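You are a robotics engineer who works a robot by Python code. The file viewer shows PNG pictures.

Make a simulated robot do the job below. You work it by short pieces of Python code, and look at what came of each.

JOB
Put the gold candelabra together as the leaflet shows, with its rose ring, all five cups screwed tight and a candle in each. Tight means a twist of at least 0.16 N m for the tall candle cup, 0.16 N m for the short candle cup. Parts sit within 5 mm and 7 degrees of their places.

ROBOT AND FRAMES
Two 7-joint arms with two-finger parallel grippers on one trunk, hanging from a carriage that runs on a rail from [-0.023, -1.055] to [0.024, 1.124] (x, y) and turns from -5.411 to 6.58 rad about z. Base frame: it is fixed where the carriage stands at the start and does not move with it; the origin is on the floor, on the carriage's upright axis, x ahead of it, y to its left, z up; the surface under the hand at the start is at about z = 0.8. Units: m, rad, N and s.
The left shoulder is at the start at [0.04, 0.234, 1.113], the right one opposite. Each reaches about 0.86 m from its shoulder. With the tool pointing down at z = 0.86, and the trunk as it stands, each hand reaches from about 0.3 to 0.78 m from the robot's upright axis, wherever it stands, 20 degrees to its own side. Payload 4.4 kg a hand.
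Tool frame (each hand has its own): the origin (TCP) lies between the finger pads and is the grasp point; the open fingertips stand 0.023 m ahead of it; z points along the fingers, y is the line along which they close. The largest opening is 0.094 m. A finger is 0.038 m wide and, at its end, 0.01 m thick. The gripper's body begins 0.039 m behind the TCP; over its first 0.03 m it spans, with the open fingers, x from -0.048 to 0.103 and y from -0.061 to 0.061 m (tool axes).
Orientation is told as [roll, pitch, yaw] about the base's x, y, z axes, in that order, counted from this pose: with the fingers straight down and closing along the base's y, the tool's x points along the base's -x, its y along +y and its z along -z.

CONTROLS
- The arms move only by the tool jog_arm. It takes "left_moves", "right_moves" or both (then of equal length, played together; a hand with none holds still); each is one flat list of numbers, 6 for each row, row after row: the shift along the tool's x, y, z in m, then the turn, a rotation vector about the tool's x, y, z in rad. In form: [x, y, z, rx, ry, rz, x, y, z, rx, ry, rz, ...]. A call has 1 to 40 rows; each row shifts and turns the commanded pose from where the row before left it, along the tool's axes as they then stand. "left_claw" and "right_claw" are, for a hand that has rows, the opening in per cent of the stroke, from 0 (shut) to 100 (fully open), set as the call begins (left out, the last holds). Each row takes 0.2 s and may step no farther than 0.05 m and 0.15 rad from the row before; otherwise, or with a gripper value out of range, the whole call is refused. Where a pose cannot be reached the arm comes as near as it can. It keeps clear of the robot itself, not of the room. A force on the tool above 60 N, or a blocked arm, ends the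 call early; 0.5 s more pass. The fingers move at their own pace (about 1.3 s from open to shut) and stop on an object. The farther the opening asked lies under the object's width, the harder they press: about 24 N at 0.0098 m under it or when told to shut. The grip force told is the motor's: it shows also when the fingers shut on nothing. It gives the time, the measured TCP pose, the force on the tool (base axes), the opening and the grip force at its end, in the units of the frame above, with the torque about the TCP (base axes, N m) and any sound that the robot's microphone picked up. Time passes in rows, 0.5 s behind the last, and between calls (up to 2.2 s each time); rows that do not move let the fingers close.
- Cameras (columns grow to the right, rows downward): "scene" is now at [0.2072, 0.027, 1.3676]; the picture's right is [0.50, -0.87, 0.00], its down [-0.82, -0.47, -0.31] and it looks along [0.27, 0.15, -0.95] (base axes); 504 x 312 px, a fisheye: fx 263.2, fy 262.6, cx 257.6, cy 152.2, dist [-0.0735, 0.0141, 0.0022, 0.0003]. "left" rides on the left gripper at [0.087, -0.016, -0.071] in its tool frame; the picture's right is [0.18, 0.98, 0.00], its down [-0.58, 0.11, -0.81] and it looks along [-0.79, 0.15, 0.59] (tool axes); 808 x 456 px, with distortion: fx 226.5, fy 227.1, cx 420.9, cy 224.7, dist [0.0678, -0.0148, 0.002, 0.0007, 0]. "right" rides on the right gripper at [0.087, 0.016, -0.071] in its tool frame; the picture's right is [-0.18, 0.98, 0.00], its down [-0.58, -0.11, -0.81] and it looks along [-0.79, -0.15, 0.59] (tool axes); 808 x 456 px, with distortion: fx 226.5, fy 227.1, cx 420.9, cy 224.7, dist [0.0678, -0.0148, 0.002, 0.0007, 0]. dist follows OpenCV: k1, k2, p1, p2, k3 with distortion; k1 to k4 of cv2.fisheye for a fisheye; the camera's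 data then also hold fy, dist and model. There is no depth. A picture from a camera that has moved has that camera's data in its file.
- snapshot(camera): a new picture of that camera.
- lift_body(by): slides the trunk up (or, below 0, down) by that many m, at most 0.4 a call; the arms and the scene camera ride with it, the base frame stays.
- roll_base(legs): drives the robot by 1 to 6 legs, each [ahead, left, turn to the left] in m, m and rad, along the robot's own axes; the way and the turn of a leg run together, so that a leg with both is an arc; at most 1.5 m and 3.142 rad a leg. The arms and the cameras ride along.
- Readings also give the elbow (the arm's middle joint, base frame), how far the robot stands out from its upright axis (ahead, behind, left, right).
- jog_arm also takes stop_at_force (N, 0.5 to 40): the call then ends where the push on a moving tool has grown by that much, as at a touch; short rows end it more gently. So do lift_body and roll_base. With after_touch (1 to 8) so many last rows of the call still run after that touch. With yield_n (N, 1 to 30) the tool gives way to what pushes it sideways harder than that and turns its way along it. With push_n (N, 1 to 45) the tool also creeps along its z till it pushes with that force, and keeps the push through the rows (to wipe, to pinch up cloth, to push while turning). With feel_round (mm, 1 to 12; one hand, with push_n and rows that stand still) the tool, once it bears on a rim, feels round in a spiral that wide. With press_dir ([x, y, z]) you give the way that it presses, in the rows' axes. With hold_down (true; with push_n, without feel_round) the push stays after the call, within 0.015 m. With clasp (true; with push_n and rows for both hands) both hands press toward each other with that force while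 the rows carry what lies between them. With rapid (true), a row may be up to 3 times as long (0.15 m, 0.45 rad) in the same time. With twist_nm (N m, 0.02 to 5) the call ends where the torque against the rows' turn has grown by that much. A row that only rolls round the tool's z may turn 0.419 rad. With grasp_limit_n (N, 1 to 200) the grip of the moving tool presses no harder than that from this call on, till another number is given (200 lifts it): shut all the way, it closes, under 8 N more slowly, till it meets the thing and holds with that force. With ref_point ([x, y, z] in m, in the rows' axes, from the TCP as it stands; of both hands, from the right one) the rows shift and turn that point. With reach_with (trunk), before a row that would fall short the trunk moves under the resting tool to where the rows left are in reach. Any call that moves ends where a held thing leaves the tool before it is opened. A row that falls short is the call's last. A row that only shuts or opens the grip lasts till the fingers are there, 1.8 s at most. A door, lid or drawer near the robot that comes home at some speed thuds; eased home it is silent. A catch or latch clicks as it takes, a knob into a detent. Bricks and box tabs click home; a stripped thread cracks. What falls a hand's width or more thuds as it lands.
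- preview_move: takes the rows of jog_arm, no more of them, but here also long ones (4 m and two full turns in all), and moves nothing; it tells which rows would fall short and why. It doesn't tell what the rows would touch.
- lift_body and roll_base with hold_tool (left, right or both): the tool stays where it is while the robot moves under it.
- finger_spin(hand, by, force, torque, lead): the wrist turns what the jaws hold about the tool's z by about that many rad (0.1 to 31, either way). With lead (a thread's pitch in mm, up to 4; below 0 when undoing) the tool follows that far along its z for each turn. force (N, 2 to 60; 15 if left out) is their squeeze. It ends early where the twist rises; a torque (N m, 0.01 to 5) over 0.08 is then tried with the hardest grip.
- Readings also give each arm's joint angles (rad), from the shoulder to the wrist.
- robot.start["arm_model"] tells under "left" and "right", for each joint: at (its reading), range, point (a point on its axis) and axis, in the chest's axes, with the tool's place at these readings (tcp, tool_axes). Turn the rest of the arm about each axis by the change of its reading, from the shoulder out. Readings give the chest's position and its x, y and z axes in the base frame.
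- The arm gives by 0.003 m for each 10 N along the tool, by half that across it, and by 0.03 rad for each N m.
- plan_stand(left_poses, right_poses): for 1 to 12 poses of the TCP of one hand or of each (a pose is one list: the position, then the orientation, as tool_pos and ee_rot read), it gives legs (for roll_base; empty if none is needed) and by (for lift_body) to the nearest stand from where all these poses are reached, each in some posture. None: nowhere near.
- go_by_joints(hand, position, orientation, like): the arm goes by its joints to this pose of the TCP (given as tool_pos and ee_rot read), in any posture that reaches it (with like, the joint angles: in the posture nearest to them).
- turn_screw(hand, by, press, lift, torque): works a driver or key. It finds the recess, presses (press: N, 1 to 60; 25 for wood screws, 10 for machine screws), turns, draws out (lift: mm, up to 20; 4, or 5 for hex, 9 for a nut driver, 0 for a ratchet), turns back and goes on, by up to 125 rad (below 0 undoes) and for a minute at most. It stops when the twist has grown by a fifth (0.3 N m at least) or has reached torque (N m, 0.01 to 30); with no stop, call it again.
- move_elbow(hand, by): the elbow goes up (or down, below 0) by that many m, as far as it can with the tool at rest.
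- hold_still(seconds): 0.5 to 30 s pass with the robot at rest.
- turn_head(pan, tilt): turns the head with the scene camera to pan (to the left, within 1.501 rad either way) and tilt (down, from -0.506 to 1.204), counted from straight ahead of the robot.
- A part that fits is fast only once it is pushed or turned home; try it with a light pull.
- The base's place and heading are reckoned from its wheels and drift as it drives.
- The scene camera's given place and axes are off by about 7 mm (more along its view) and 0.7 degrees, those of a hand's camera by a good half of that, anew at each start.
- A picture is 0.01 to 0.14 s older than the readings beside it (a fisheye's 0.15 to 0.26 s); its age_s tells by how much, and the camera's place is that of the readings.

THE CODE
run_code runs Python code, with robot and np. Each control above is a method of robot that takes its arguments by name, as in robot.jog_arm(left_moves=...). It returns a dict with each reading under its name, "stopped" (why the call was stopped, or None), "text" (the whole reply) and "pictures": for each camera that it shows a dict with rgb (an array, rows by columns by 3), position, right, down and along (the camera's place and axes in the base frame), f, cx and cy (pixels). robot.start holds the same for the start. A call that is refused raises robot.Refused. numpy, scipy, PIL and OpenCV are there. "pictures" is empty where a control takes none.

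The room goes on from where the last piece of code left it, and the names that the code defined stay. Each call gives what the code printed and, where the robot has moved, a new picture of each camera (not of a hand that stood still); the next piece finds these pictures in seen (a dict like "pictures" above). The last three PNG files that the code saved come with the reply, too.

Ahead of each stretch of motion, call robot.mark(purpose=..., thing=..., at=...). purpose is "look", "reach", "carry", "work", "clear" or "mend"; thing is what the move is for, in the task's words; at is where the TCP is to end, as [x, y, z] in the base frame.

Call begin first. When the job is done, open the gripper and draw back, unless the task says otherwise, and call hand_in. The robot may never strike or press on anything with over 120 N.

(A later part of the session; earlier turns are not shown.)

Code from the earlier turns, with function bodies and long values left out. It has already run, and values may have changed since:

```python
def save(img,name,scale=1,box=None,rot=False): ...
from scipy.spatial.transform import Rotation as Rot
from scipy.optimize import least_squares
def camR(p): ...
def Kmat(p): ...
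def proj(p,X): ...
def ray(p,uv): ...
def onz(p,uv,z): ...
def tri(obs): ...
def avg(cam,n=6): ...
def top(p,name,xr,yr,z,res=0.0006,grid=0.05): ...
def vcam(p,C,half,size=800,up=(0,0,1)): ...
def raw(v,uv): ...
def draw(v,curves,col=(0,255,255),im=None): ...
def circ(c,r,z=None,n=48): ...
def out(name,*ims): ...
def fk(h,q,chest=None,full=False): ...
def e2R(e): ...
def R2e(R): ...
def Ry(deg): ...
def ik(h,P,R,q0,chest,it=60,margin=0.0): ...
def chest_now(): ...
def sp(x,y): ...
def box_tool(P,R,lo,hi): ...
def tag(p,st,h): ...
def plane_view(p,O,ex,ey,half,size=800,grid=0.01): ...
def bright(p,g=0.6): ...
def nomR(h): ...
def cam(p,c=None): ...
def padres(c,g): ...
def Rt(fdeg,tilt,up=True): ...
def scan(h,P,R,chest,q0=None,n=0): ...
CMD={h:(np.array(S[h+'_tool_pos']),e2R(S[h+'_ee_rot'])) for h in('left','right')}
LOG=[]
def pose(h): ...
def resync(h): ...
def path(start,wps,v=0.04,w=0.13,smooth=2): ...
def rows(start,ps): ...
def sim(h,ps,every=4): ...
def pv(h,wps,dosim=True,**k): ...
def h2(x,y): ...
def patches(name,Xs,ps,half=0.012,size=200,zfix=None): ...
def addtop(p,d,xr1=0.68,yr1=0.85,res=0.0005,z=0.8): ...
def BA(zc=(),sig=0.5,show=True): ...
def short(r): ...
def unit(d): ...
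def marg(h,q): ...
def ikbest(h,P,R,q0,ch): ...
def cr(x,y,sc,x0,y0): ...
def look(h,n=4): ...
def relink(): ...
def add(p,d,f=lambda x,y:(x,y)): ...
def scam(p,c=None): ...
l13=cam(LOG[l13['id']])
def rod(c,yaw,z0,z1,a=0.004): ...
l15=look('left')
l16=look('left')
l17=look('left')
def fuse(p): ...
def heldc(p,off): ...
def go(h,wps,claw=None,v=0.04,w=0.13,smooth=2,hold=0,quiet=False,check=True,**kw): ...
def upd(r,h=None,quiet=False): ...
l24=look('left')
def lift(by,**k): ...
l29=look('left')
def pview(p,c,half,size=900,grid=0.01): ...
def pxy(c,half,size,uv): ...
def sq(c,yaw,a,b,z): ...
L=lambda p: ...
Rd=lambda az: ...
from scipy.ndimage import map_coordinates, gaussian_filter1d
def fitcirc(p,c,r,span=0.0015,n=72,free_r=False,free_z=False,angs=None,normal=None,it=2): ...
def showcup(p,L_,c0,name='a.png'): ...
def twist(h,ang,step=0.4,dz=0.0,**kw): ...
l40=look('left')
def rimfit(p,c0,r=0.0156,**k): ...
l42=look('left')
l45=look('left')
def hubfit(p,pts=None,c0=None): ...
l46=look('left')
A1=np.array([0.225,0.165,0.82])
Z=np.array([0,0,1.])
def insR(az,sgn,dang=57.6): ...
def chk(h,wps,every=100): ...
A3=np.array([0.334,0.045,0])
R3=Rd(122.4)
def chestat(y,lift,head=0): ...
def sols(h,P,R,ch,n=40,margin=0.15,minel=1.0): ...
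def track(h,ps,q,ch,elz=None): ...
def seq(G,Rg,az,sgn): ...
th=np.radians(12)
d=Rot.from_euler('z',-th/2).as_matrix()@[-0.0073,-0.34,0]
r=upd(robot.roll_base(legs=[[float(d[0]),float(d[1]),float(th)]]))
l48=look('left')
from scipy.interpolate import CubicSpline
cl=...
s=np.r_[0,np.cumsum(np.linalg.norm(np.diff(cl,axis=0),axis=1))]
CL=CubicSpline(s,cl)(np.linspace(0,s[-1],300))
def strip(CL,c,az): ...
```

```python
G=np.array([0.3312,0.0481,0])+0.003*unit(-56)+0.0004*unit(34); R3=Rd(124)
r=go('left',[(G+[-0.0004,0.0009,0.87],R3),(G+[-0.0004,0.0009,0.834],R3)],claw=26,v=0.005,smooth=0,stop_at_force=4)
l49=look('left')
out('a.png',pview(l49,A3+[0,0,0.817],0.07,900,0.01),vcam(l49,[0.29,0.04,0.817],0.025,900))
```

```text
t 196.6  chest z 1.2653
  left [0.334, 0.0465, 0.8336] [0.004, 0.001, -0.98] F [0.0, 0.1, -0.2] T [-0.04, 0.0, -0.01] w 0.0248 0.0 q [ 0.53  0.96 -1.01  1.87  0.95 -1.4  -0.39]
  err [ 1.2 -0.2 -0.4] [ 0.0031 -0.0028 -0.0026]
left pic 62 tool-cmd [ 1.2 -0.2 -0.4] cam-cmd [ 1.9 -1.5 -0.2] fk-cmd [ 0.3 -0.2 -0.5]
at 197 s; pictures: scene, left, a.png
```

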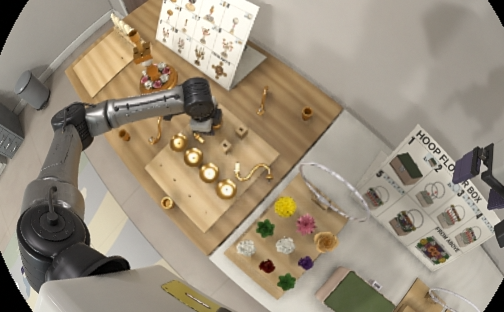

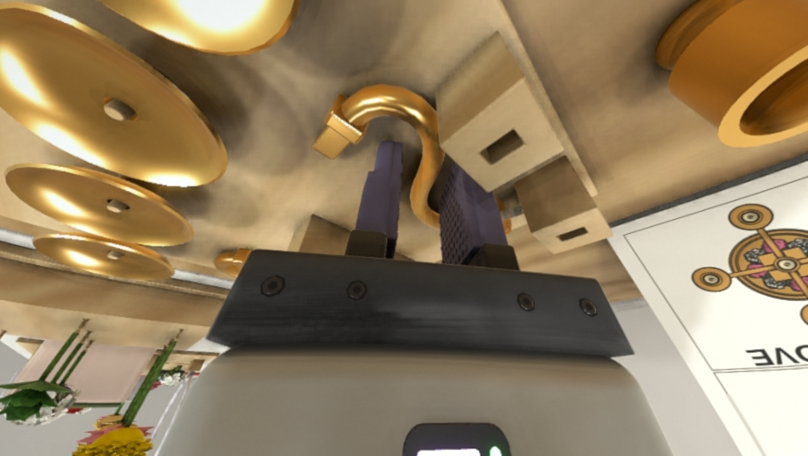

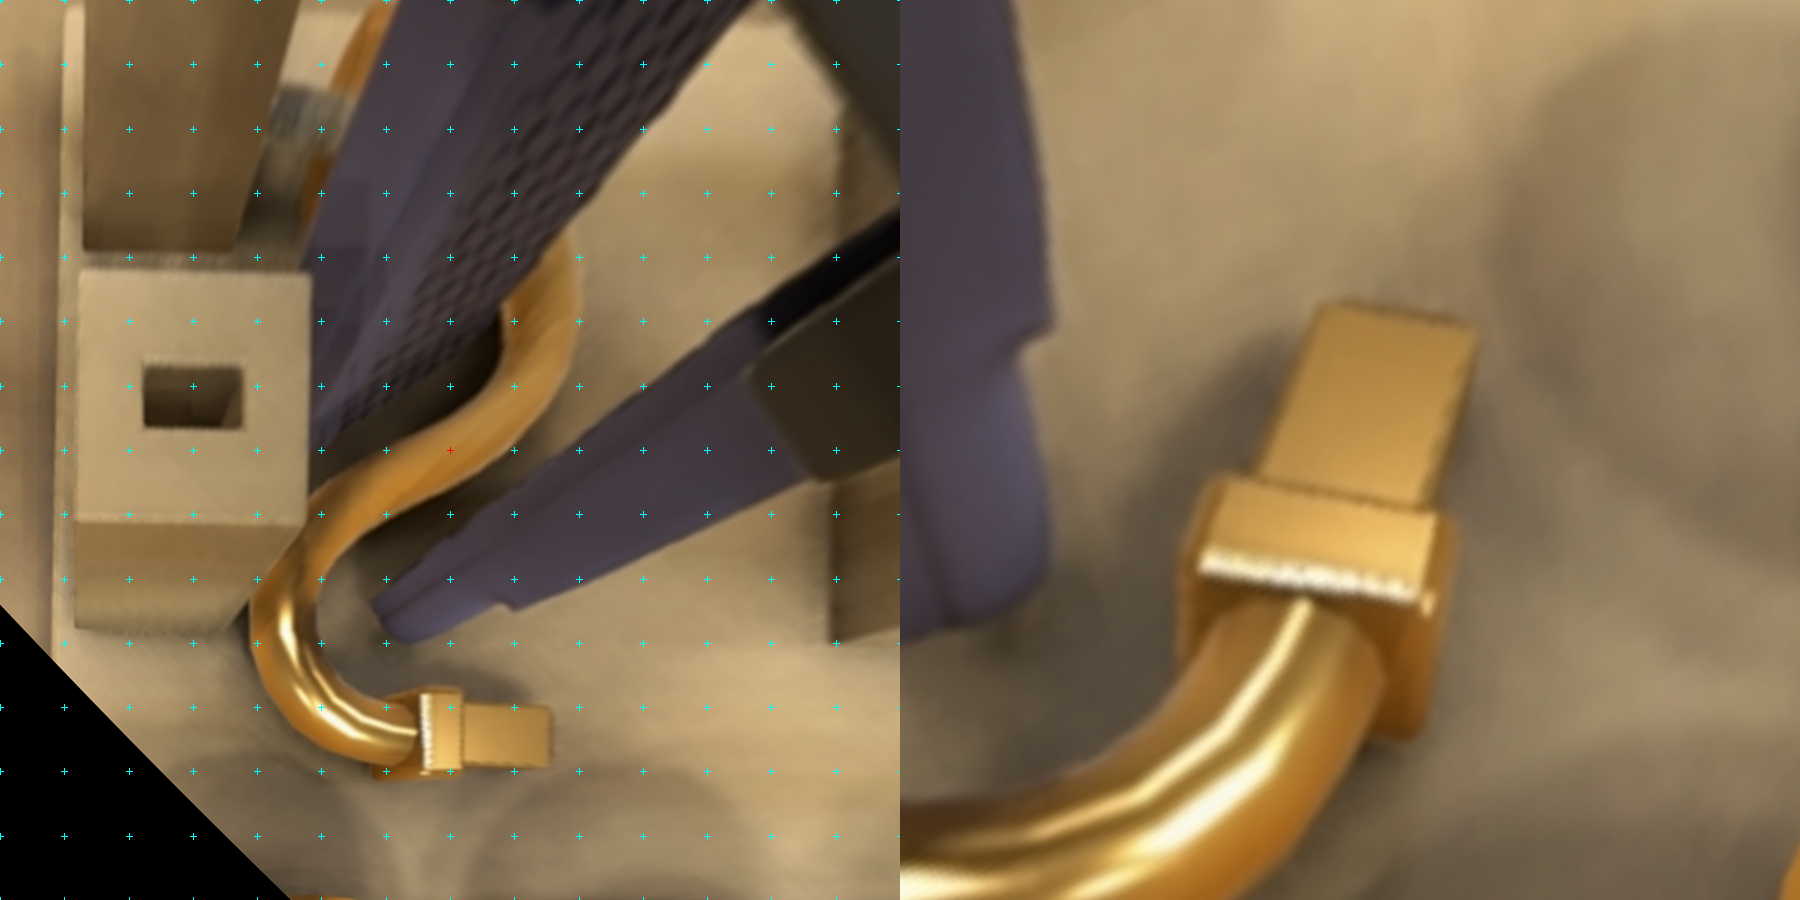

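```python
# arm frame: u outward, n = w x u ..., stored as columns (u, v, w) right-handed with v = w x u ; origin = middle of the shoulder's underside
def goldmap(p):
    if 'gold' not in LOG[p['id']]:
        a=p['rgb'].astype(float); LOG[p['id']]['gold']=(a[...,0]-a[...,2])/(a[...,0]+a[...,2]+20)
    return LOG[p['id']]['gold']
def armcl(sh,n=44):
    pts=sh['cp']; s=np.r_[0,np.cumsum(np.linalg.norm(np.diff(pts,axis=0),axis=1))]; cs=CubicSpline(s,pts); t=np.linspace(0.003,s[-1]-0.001,n)
    C=cs(t); T=cs(t,1); z=np.zeros(n); return np.c_[C[:,0],z,C[:,1]],np.c_[T[:,0],z,T[:,1]]
def sil(p,sh,O,M):
    C,T=armcl(sh); C=C@M.T+O; T=T@M.T; V=C-p['position']; N=np.cross(T,V); N/=np.linalg.norm(N,axis=1)[:,None]
    return np.r_[C+sh['r']*N,C-sh['r']*N],np.r_[N,-N]
def boxl(lo,hi,O,M): return box_tool(O,M,lo,hi)
def armcurves(p,sh,O,M):
    X,N=sil(p,sh,O,M); n=len(X)//2; cs=[X[:n],X[n:]]
    cs+=boxl((-sh['ta'],-sh['tb'],-sh['tl']),(sh['ta'],sh['tb'],0),O,M)+boxl((-sh['sa'],-sh['sb'],0),(sh['sa'],sh['sb'],sh['sh']),O,M)
    b=sh['boss']; cs+=[circ([b[0],0,b[1]],sh['br'])@M.T+O,circ([b[0],0,b[1]+sh['sl']],0.003)@M.T+O]
    return cs
def hitbox(o,X,P,R,lo,hi):
    a=(o-P)@R; b=(X-P)@R; d=b-a; d=np.where(np.abs(d)<1e-9,1e-9,d); t1=(np.array(lo)-a)/d; t2=(np.array(hi)-a)/d
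    tn=np.minimum(t1,t2).max(1); tf=np.maximum(t1,t2).min(1); return (tn<tf)&(tn<1)&(tf>0)
def hidden(p,X,extra=()):
    o=p['position']; m=np.zeros(len(X),bool)
    if 'hand' in p:
        w=p['w']/2-0.0008
        for lo,hi in(((-.02,w,-.04),(.02,w+.017,.0245)),((-.02,-w-.017,-.04),(.02,-w,.0245)),((-.028,-.05,-.12),(.028,.05,-.038))): m|=hitbox(o,X,p['P'],p['R'],lo,hi)
    for lo,hi in extra: m|=hitbox(o,X,np.zeros(3),np.eye(3),lo,hi)
    return m
def edges(p,X,N,span):
    uv=proj(p,X); nn=proj(p,X+0.0005*N)-uv; sc=np.linalg.norm(nn,axis=1); nn=nn/np.maximum(sc,1e-9)[:,None]
    d=np.linspace(-span,span,41); q=uv[:,None]+nn[:,None]*d[None,:,None]
    pr=map_coordinates(goldmap(p),[q[...,1],q[...,0]],order=3,mode='nearest')
    g=-gaussian_filter1d(pr,0.5/(d[1]-d[0]),axis=1,order=1,mode='nearest')/(d[1]-d[0]); j=g.argmax(1); gm=g.max(1)
    w=np.clip(gm/0.06,0,1); w[(j<2)|(j>38)]=0; w[(uv[:,0]<2)|(uv[:,0]>805)|(uv[:,1]<2)|(uv[:,1]>453)]=0
    return uv+nn*d[j][:,None],nn,w
O=pxy(A3+[0,0,0.817],0.07,1000,(505,820))[0]; O[2]=0.815
M=Rot.from_euler('z',-1,degrees=True).as_matrix()@np.array([[1,0,0],[0,0,-1],[0,1,0.]]).T
cp=((cl-O)@M)[:,[0,2]][[0,2,3,4,5,6,7,9,11,12,13,14,15,16]]; cp[0]=[0,0.006]; cp=np.r_[cp,[[0.095,0.006]]]
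SH=dict(cp=cp,r=0.0045,ta=0.005,tb=0.003,tl=0.017,sa=0.007,sb=0.006,sh=0.006,boss=np.array([0.095,0.019]),br=0.011,sl=0.013)
print(np.round(cp*1000,1).tolist())
# first look at the standing arm, to fix the sizes
v16=vcam(L(l16),A1,0.07,600); v42=vcam(L(l42),A1,0.07,600); v29=vcam(L(l29),A1,0.07,600)
print('stud tip',tri([(v42,(450,97)),(v29,(365,62))]),'boss',tri([(v42,(448,133)),(v29,(363,95))]))
print('tenon tip',tri([(v16,(206,480)),(v42,(143,425)),(v29,(197,487))]))
out('a.png',vcam(L(l15),[0.19,0.15,0.835],0.03,600),vcam(L(l16),[0.265,0.178,0.815],0.025,600),vcam(L(l40),A1,0.06,600))
out('b.png',*[draw(v,armcurves(v,SH,O,M)) for v in(vcam(l48,[0.335,0.045,0.817],0.065,900),vcam(l49,[0.315,0.045,0.817],0.055,900))])
```

```text
[[0.0, 6.0], [2.5, 18.2], [7.3, 23.2], [14.2, 26.0], [22.0, 25.6], [29.3, 22.2], [36.1, 15.3], [43.7, 1.5], [53.4, -11.0], [60.5, -14.1], [68.2, -14.5], [75.8, -12.7], [83.5, -8.3], [87.6, -3.4], [95.0, 6.0]]
stud tip (array([0.1836, 0.1397, 0.8515]), [array([-0.6,  1.8]), array([-0.1, -1.9])]) boss (array([0.1826, 0.1386, 0.8378]), [array([-0.3,  0.9]), array([-0.1, -0.9])])
tenon tip (array([0.2665, 0.1773, 0.7977]), [array([-2.2, -0.4]), array([-1.1,  4.1]), array([ 1.4, -3.9])])
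at 197 s; pictures: a.png, b.png
```

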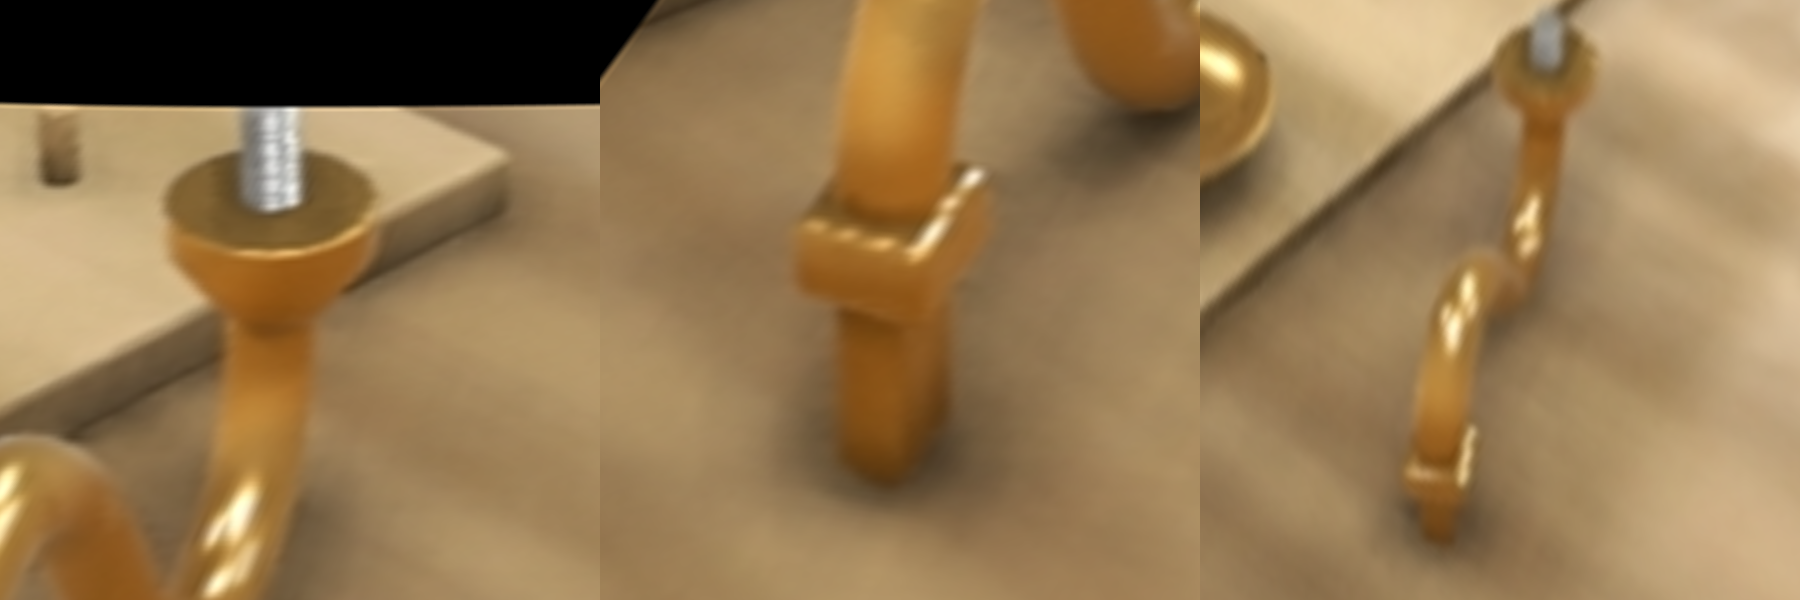

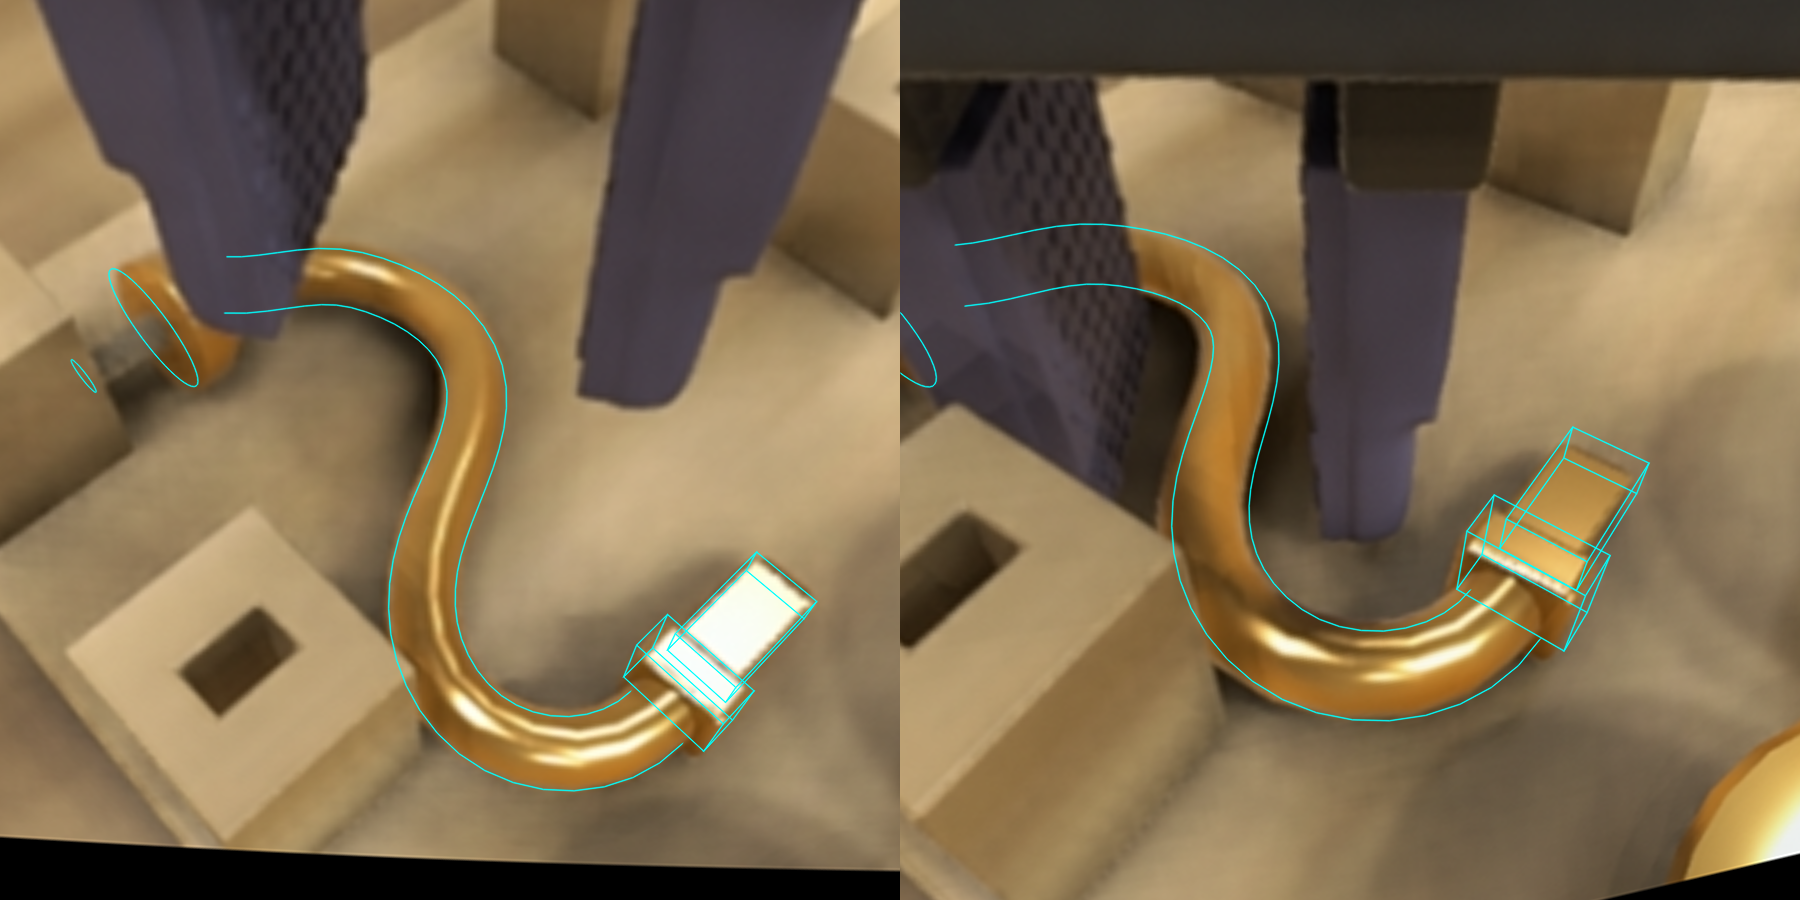

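```python
def boxsil(o,lo,hi,skip=None,ns=4):
    """silhouette samples of a box seen from o (arm frame); returns unit-box coordinates and outward normals"""
    lo=np.array(lo);hi=np.array(hi); F=[];N=[]
    for a in range(3):
        b,c=[i for i in range(3) if i!=a]
        for sb in(0,1):
            for sc in(0,1):
                fb=o[b]>hi[b] if sb else o[b]<lo[b]; fc=o[c]>hi[c] if sc else o[c]<lo[c]
                if fb==fc: continue
                for t in np.linspace(.2,.8,ns):
                    f=np.zeros(3); f[a]=t; f[b]=sb; f[c]=sc
                    if skip and skip(f): continue
                    X=lo+f*(hi-lo); e=np.eye(3)[a]; n=np.cross(e,X-o); n/=np.linalg.norm(n); n*=np.sign(n@(X-(lo+hi)/2)); F.append(f); N.append(n)
    return np.array(F).reshape(-1,3),np.array(N).reshape(-1,3)
def boxes(sh): return [(np.array((-sh['ta'],-sh['tb'],-sh['tl'])),np.array((sh['ta'],sh['tb'],0))),(np.array((-sh['sa'],-sh['sb'],0)),np.array((sh['sa'],sh['sb'],sh['sh'])))]
def featsel(p,sh,O,M):
    o=(p['position']-O)@M; B=boxes(sh)
    F0,N0=boxsil(o,*B[0],skip=lambda f:f[2]>0.9,ns=6); F1,N1=boxsil(o,*B[1],ns=3)
    az=np.arctan2(o[1],o[0]-sh['boss'][0])+np.pi; an=az+np.linspace(-1.6,1.6,10); Nb=np.c_[np.cos(an),np.sin(an),0*an]
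    return F0,N0,F1,N1,Nb
def feats(p,sh,O,M,sel):
    F0,N0,F1,N1,Nb=sel; B=boxes(sh); X,N=sil(p,sh,O,M)
    Y=np.r_[B[0][0]+F0*(B[0][1]-B[0][0]),B[1][0]+F1*(B[1][1]-B[1][0]),[sh['boss'][0],0,sh['boss'][1]]+sh['br']*Nb]
    return np.r_[X,Y@M.T+O],np.r_[N,np.r_[N0,N1,Nb]@M.T]
def selfhid(p,sh,O,M,X,N):
    # points that lie over another piece of the arm
    Y=X+0.0012*N; o=p['position']; d=Y-o; d/=np.linalg.norm(d,axis=1)[:,None]; C=armcl(sh,80)[0]@M.T+O-o
    m=(np.linalg.norm(C[None]-(d@C.T)[...,None]*d[:,None],axis=2).min(1)<sh['r'])
    for lo,hi in boxes(sh): m|=hitbox(o,o+d*3,O,M,lo,hi)
    b=np.array([sh['boss'][0],0,sh['boss'][1]-0.002])@M.T+O-o; mb=np.linalg.norm(b-(d@b)[:,None]*d,axis=1)<sh['br']+.001; mb[-10:]=False
    return m|mb
SK=['r','ta','tb','tl','sa','sb','sh','br']
def shv(sh): return np.r_[sh['cp'][1:].ravel(),sh['boss'],[sh[k] for k in SK]]
def vsh(x,sh0):
    sh=dict(sh0); n=2*(len(sh0['cp'])-1); sh['cp']=np.r_[sh0['cp'][:1],x[:n].reshape(-1,2)]; sh['boss']=x[n:n+2]
    for i,k in enumerate(SK): sh[k]=x[n+2+i]
    return sh
def shiftcam(p,d):
    q=dict(p); q['position']=p['position']+d; return q
def armfit(sh,poses,views,free_shape=False,spans=(4,3,2,1.5),pts=(),prior=None,extra=(),sigcam=0.0006):
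    """poses: list of (O,M); views: list of (pose index, picture); pts: (view index, fn(sh)->arm point, uv)"""
    sh0=sh; x0s=shv(sh); ns=len(x0s) if free_shape else 0; P0=list(poses)
    x=np.r_[x0s[:ns],np.zeros(6*len(poses)+3*len(views))]
    def un(x):
        s=vsh(x[:ns],sh0) if ns else sh0; a=x[ns:ns+6*len(P0)].reshape(-1,6); d=x[ns+6*len(P0):].reshape(-1,3)
        return s,[(O+a[i,:3],Rot.from_rotvec(a[i,3:]).as_matrix()@M) for i,(O,M) in enumerate(P0)],d,a
    for sp_ in spans:
        s,ps,d,_=un(x); E=[]
        for k,(i,p) in enumerate(views):
            q=shiftcam(p,d[k]); sel=featsel(q,s,*ps[i]); X,N=feats(q,s,*ps[i],sel); e,nn,w=edges(q,X,N,sp_)
            w[hidden(p,X+0.001*N,extra)|selfhid(q,s,*ps[i],X,N)]=0; E.append((sel,e,nn,w))
        def f(x):
            s,ps,d,a=un(x); o=[]
            for k,(i,p) in enumerate(views):
                q=shiftcam(p,d[k]); sel,e,nn,w=E[k]; X,_=feats(q,s,*ps[i],sel); o.append(w*((proj(q,X)-e)*nn).sum(1)/0.4)
            for k,fn,uv in pts:
                i,p=views[k]; o.append((proj(shiftcam(p,d[k]),fn(s)@ps[i][1].T+ps[i][0])[0]-uv)/0.25)
            o.append(d.ravel()/sigcam*2)
            if ns: o.append((x[:ns]-x0s)/0.002)
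            o.append((a[:,:3]/0.01).ravel()); o.append((a[:,3:]/0.3).ravel())
            if prior: o.append(np.atleast_1d(prior(s,ps)))
            return np.concatenate(o)
        r=least_squares(f,x,loss='soft_l1',x_scale=0.001,max_nfev=12); x=r.x
    s,ps,d,_=un(x); sd=np.sqrt(np.diag(np.linalg.inv(r.jac.T@r.jac)))[ns:ns+6*len(P0)].reshape(-1,6)
    print('edges',[int((e[3]>0.3).sum()) for e in E],'rms',round(np.sqrt(np.mean(r.fun**2)),2),'sd mm',np.round(sd[:,:3]*1000,2).tolist(),'deg',np.round(np.degrees(sd[:,3:]),2).tolist())
    return s,ps,d
def upright(O,az): u=unit(az); return np.array(O,float),np.stack([u,np.cross(Z,u),Z],1)
pA1=upright([0.2665,0.1773,0.817],np.degrees(np.arctan2(0.139-0.1773,0.183-0.2665)))
Mt=Rot.from_rotvec([0.1,0,0]).as_matrix()@M
BLK=[((0.309,0.0755,0.8),(0.337,0.103,0.838)),((0.373,0.0745,0.8),(0.401,0.102,0.838))]
views=[(0,l48),(0,l49)]+[(1,L(p)) for p in(l13,l15,l16,l17,l24,l29,l40,l42,l45,l46)]
tip=lambda s:np.array([s['boss'][0],0,s['boss'][1]+s['sl']]); bc=lambda s:np.array([s['boss'][0],0,s['boss'][1]])
pts=[(9,tip,raw(v42,(450,97))[0]),(7,tip,raw(v29,(365,62))[0])]
SH1,PS,d=armfit(SH,[(O-[0,0,0.001],Mt),pA1],views,True,pts=pts,extra=BLK)
print({k:np.round(np.array(v)*1000,1).tolist() for k,v in SH1.items()}); print(PS,np.round(d*1000,1))
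def ashow(p,sh,O,M,half=0.06,size=600,c=(0.045,0,0.005),up=(0,0,1),more=()):
    v=vcam(p,O+M@np.array(c),half,size,up=up); im=draw(v,armcurves(v,sh,O,M)); return draw(v,more,(255,0,0),im)
out('a.png',*[ashow(shiftcam(views[k][1],d[k]),SH1,*PS[0],size=900) for k in(0,1)])
out('b.png',*[ashow(shiftcam(views[k][1],d[k]),SH1,*PS[1]) for k in(3,9,11)])
```

```text
edges [100, 97, 125, 116, 106, 127, 85, 123, 97, 125, 96, 96] rms 0.85 sd mm [[0.56, 0.62, 0.63], [0.31, 0.41, 0.55]] deg [[0.36, 0.21, 0.19], [0.16, 0.19, 0.07]]
{'cp': [[0.0, 6.0], [2.1, 17.2], [5.0, 21.8], [14.6, 27.4], [26.3, 24.9], [29.4, 22.4], [36.2, 14.3], [43.3, 1.0], [52.4, -11.6], [60.3, -16.7], [69.2, -18.1], [75.6, -15.2], [82.9, -11.5], [87.6, -2.7], [90.9, 6.9]], 'r': 4.2, 'ta': 5.1, 'tb': 2.6, 'tl': 18.6, 'sa': 6.5, 'sb': 5.4, 'sh': 7.3, 'boss': [89.9, 19.9], 'br': 10.0, 'sl': 13.0}
[(array([0.2893, 0.0447, 0.8155]), array([[ 0.9995,  0.0261, -0.017 ],
       [ 0.012 ,  0.1796,  0.9837],
       [ 0.0287, -0.9834,  0.1792]])), (array([0.2659, 0.1779, 0.8188]), array([[-0.9124,  0.4083,  0.0283],
       [-0.4079, -0.9128,  0.0188],
       [ 0.0334,  0.0056,  0.9994]]))] [[ 0.5  0.5 -0.5]
 [-0.5 -0.5  0.5]
 [-0.2  0.6  0. ]
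 [ 0.1  0.3 -0. ]
 [ 0.  -0.4  0.2]
 [-0.4  0.8  0.1]
 [-0.1 -0.   0.1]
 [-0.3  0.1  0.1]
 [ 2.1 -2.6  0. ]
 [ 0.4 -0.1 -0.3]
 [ 2.9 -2.7 -0.1]
 [-1.   0.1 -0.7]]
at 197 s; pictures: a.png, b.png
```

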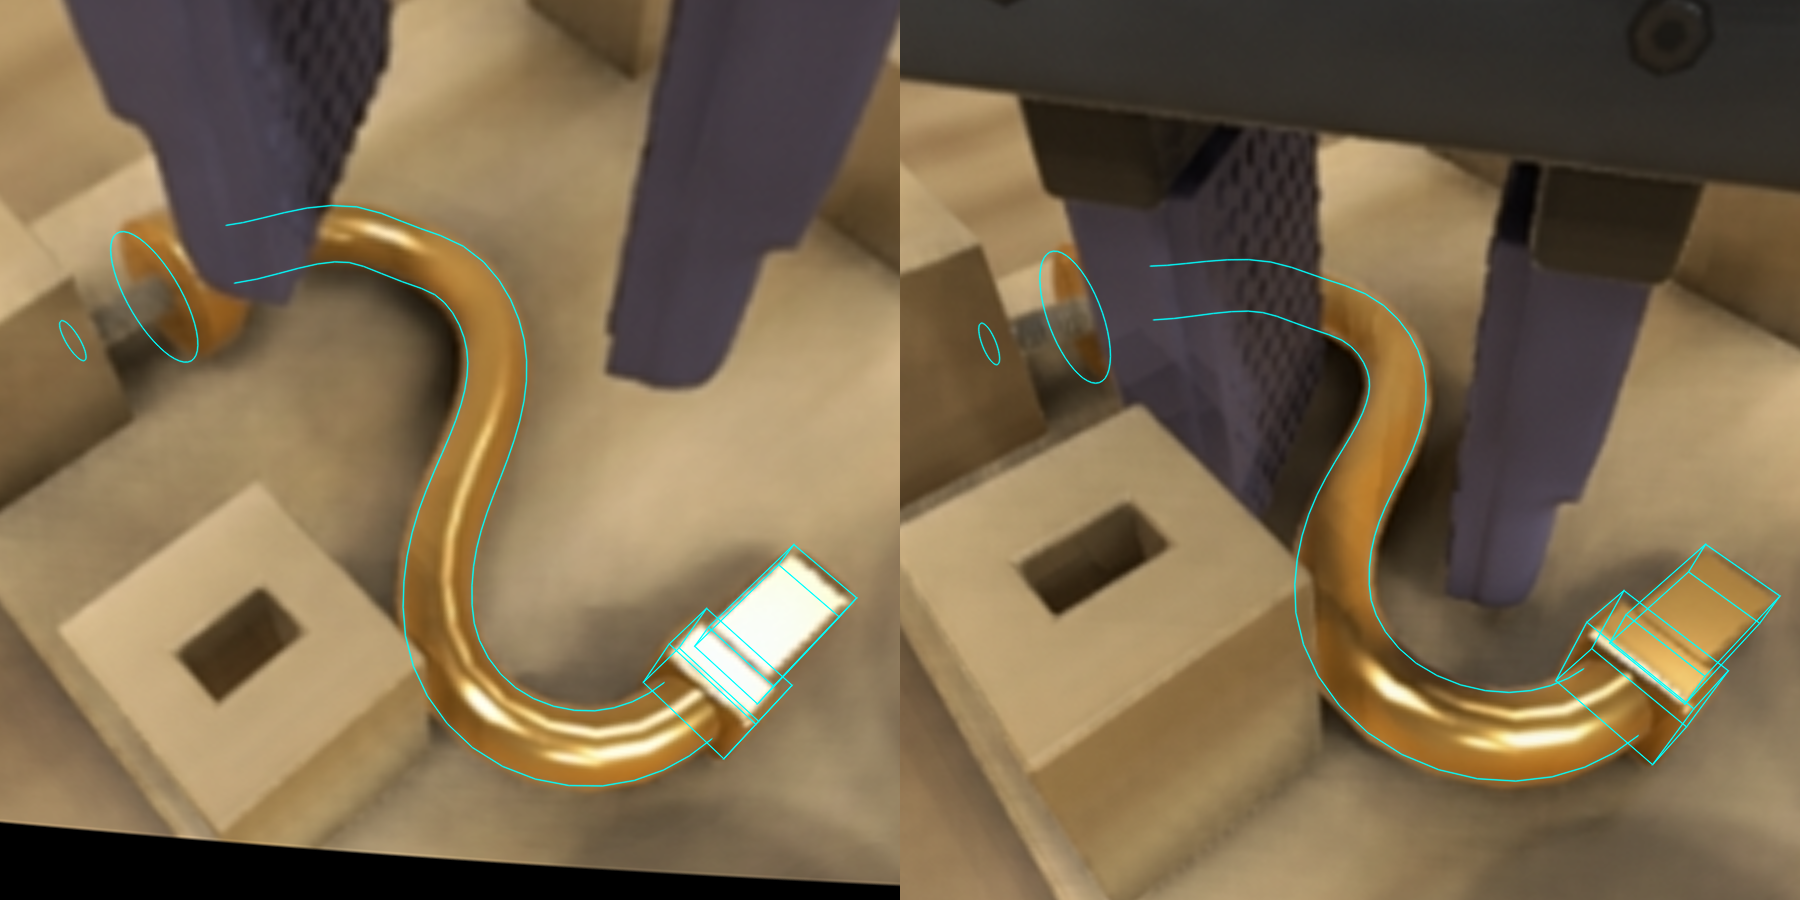

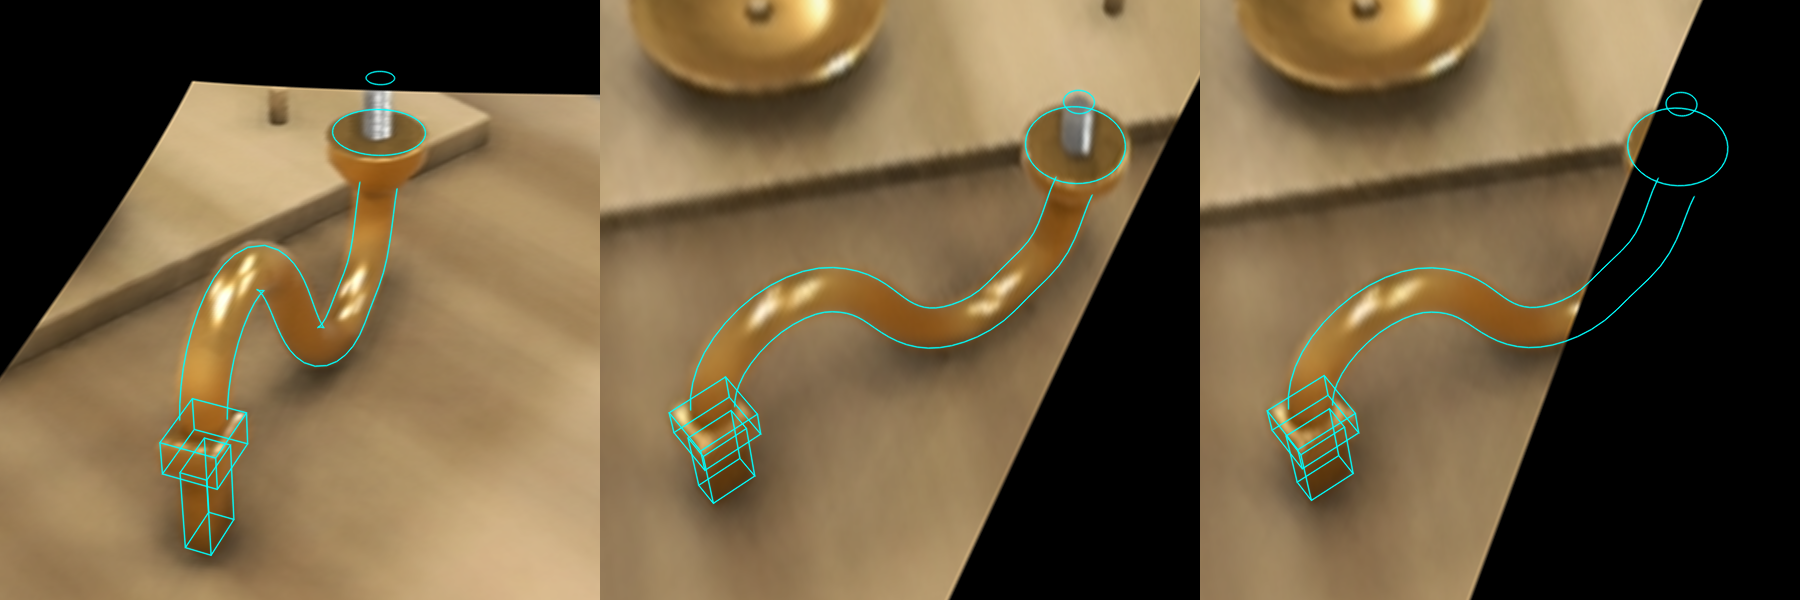

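```python
SH=SH1; pA3=PS[0]; pA1=PS[1]
go('left',[],claw=0,hold=1,grasp_limit_n=200)
l50=look('left')
_,ps,d=armfit(SH,[pA3],[(0,l50)],extra=BLK,sigcam=1e-5,prior=lambda s,ps:[((ps[0][0]+ps[0][1]@[0.043,0,0.001])[2]-(pA3[0]+pA3[1]@[0.043,0,0.001])[2]+0.0005)/0.001]); pg=ps[0]
def rel(p,OM): return p['R'].T@(OM[0]-p['P']),p['R'].T@OM[1]
def ab(p,r): return p['P']+p['R']@r[0],p['R']@r[1]
print(pg,np.degrees(Rot.from_matrix(pg[1]@pA3[1].T).as_rotvec())); HR=rel(l50,pg); print(HR)
out('a.png',ashow(l50,SH,*pg,size=900,c=(0.03,0,0.005),half=0.05))
```

```text
t 197.8  chest z 1.2653
  left [0.3338, 0.0469, 0.8337] [0.004, 0.001, -0.98] F [0.4, 0.1, 0.1] T [-0.01, 0.03, -0.02] w 0.0105 24.2 q [ 0.53  0.96 -1.01  1.87  0.95 -1.4  -0.39]
  err [ 1.   0.2 -0.3] [ 0.0031 -0.0028 -0.0026]
left pic 63 tool-cmd [ 1.   0.2 -0.3] cam-cmd [ 1.8 -1.1 -0.1] fk-cmd [ 0.   0.9 -0.4]
edges [67] rms 0.81 sd mm [[0.06, 0.12, 0.21]] deg [[0.34, 0.35, 0.23]]
(array([0.2894, 0.0473, 0.816 ]), array([[ 0.9957,  0.0913,  0.0184],
       [-0.0355,  0.1893,  0.9813],
       [ 0.0861, -0.9777,  0.1917]])) [ 0.7231 -3.306  -2.6866]
(array([ 0.0257, -0.0367,  0.0178]), array([[-0.5833,  0.1045,  0.8055],
       [ 0.8078,  0.1778,  0.562 ],
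       [-0.0845,  0.9785, -0.1882]]))
at 198 s; pictures: scene, left, a.png
```

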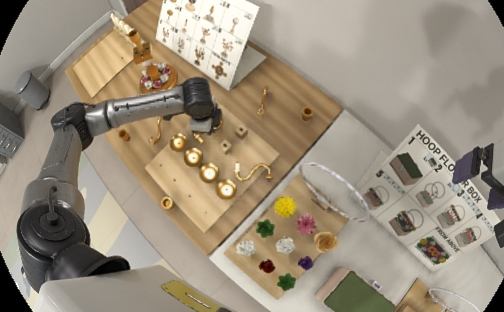

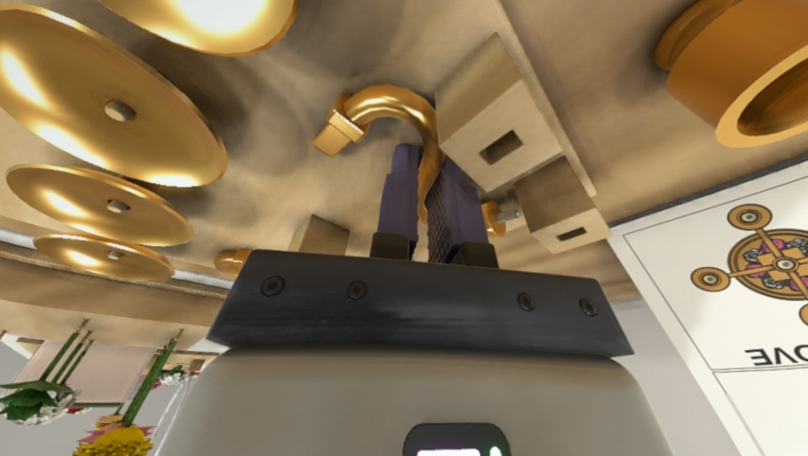

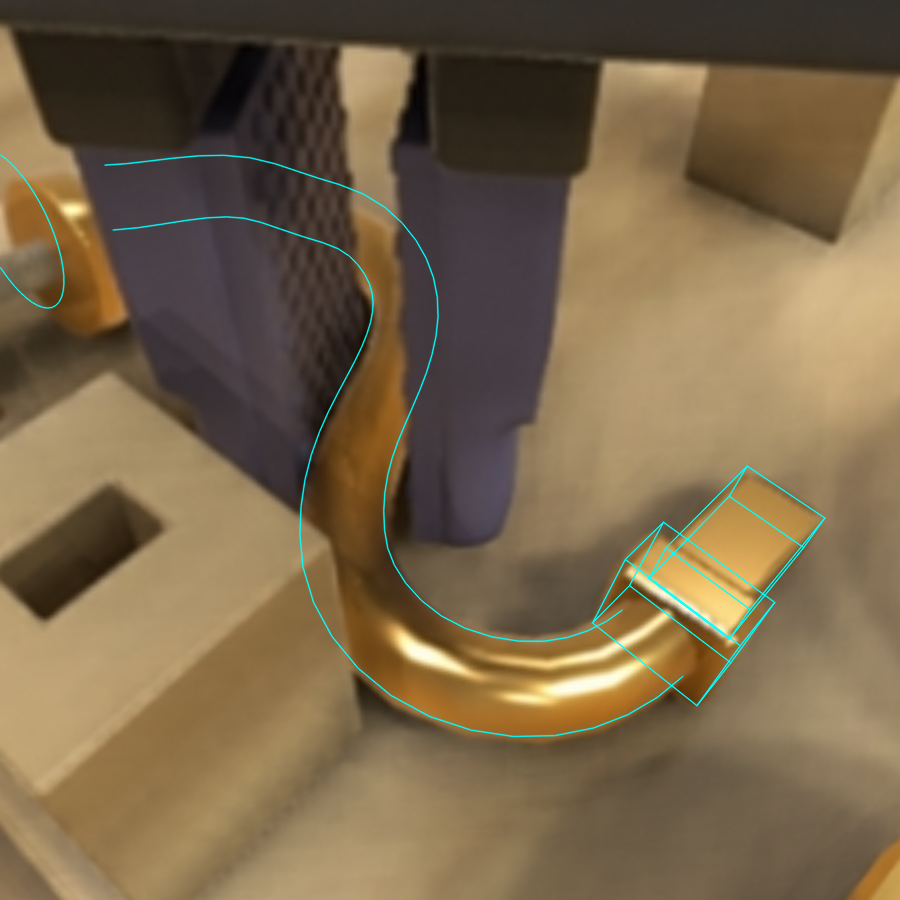

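```python
robot.mark(purpose='carry',thing='candelabra arm 1',at=[0.388,0.28,0.98])
P,R=CMD['left']
go('left',[(P+[0,-0.001,0.012],R,0.008),(P+[0,-0.003,0.06],R)],v=0.02)
l51=look('left')
r0_=rel(l49,pA3); pg=ab(l51,r0_)
v51=vcam(l51,pg[0]+pg[1]@[0.045,0,0.005],0.065,1100,up=-l51['R'][:,2])
out('a.png',draw(v51,armcurves(v51,SH,*pg)))
```

```text
t 199.5  chest z 1.2653
  left [0.3316, 0.0419, 0.8922] [0.003, 0.001, -0.98] F [0.4, 0.0, -1.0] T [0.0, 0.0, -0.01] w 0.0105 24.1 q [ 0.58  1.01 -0.97  1.99  1.03 -1.51 -0.34]
  err [-1.2 -1.8 -1.8] [ 0.0025 -0.0019 -0.0026]
left pic 64 tool-cmd [-1.2 -1.8 -1.8] cam-cmd [-1.2 -2.5 -0.5] fk-cmd [-1.7  0.7 -1.6]
at 199 s; pictures: scene, left, a.png
```

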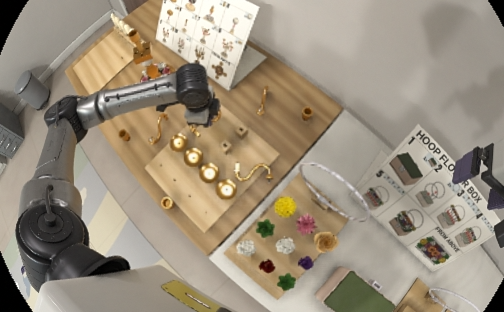

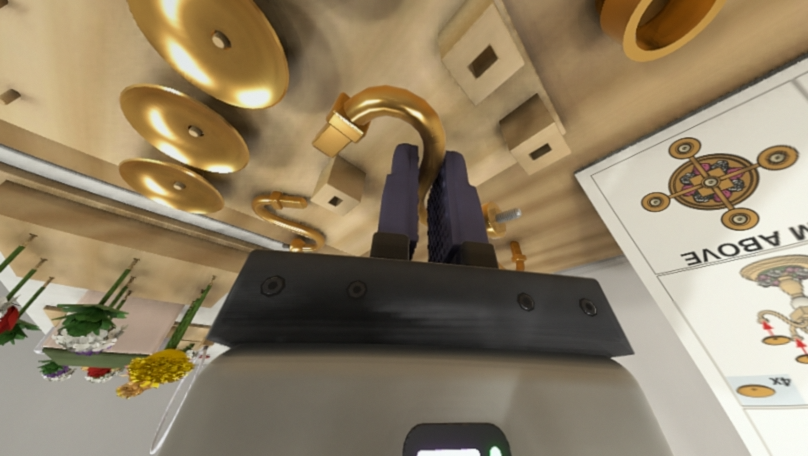

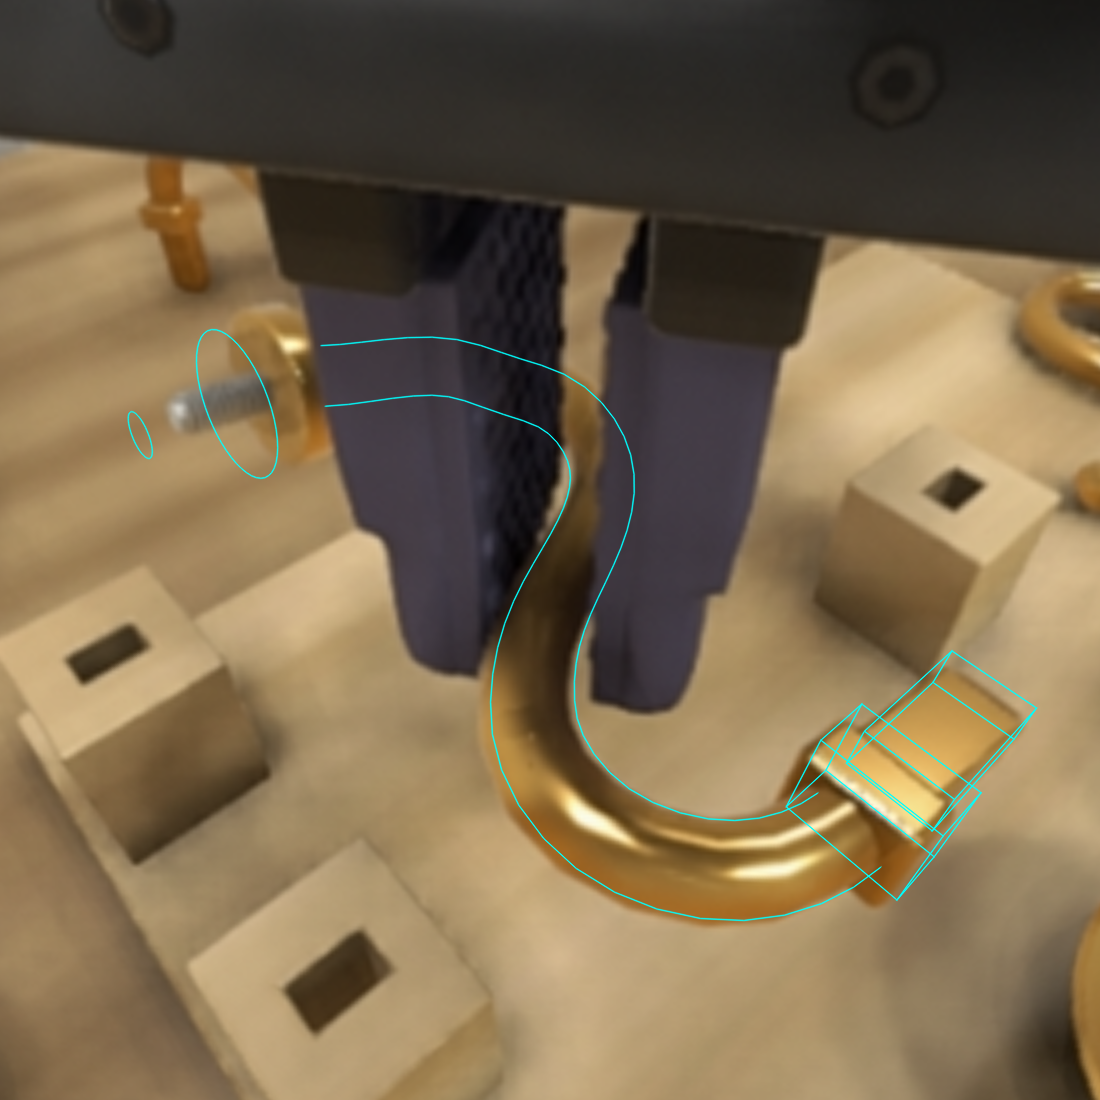

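```python
SK=['r','ta','tb','tl','sa','sb','sh','br','sl']
views=[(0,l48),(0,l49),(2,l51)]+[(1,L(p)) for p in(l13,l15,l16,l17,l24,l29,l42,l46)]
pts=[(9,tip,raw(v42,(450,98))[0]),(8,tip,raw(v29,(365,62))[0]),(9,bc,raw(v42,(448,135))[0]),(8,bc,raw(v29,(363,96))[0]),(2,tip,raw(v51,(174,413))[0]),(2,bc,raw(v51,(266,391))[0])]
def gripprior(p,k,z0,sz=0.0007):
    def f(s,ps):
        m=p['R'].T@(ps[k][0]+ps[k][1]@[0.0445,0,-0.001]-p['P']); return [(m[2]-z0)/sz,m[1]/0.0007]
    return f
m0=r0_[0]+r0_[1]@[0.0445,0,-0.001]; print(m0)
pg=(pg[0],Rot.from_euler('z',-2.7,degrees=True).as_matrix()@pg[1]); pg=(pg[0]+[0,0.0017,0],pg[1])
SH2,PS,d=armfit(SH,[pA3,pA1,pg],views,True,pts=pts,extra=BLK,prior=gripprior(l51,2,m0[2]),spans=(3,2,1.5,1.5))
print({k:np.round(np.array(v)*1000,1).tolist() for k,v in SH2.items()}); print(np.round(d*1000,1)[:3]); print(PS[0],PS[1])
HR=rel(shiftcam(l51,0*d[2]),(PS[2][0]-d[2],PS[2][1])); print(HR,np.degrees(Rot.from_matrix(HR[1]@(l49['R'].T@PS[0][1]).T).as_rotvec()))
out('a.png',ashow(l51,SH2,*ab(l51,HR),size=900,up=-l51['R'][:,2]),ashow(shiftcam(l48,d[0]),SH2,*PS[0],size=900))
```

```text
[-0.001  -0.0015  0.0171]
edges [105, 100, 75, 124, 114, 106, 126, 84, 124, 125, 96] rms 0.74 sd mm [[0.54, 0.61, 0.46], [0.26, 0.33, 0.42], [0.32, 0.33, 0.39]] deg [[0.35, 0.2, 0.18], [0.17, 0.16, 0.08], [0.4, 0.2, 0.2]]
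{'cp': [[0.0, 6.0], [2.1, 16.6], [4.3, 20.3], [14.9, 26.8], [28.2, 22.9], [28.2, 22.9], [36.3, 13.8], [43.2, 0.9], [51.8, -11.9], [59.9, -17.9], [68.3, -20.3], [75.4, -17.7], [84.3, -12.8], [89.1, -3.0], [91.6, 5.0]], 'r': 4.2, 'ta': 5.0, 'tb': 2.6, 'tl': 19.2, 'sa': 6.5, 'sb': 5.3, 'sh': 7.1, 'boss': [90.9, 17.5], 'br': 10.2, 'sl': 11.8}
[[ 0.5  0.5 -0.3]
 [-0.5 -0.6  0.3]
 [ 0.1  0.1  0.1]]
(array([0.2893, 0.0451, 0.8153]), array([[ 0.9997,  0.0159, -0.0191],
       [ 0.0159,  0.1778,  0.9839],
       [ 0.0191, -0.9839,  0.1775]])) (array([0.2664, 0.1782, 0.8199]), array([[-0.9085,  0.4165,  0.0337],
       [-0.4159, -0.9091,  0.0242],
       [ 0.0407,  0.0079,  0.9991]]))
(array([ 0.0249, -0.0368,  0.0195]), array([[-0.5777,  0.1214,  0.8072],
       [ 0.8155,  0.1281,  0.5644],
       [-0.0349,  0.9843, -0.173 ]])) [-0.8144 -0.6172  2.4142]
at 199 s; pictures: a.png
```

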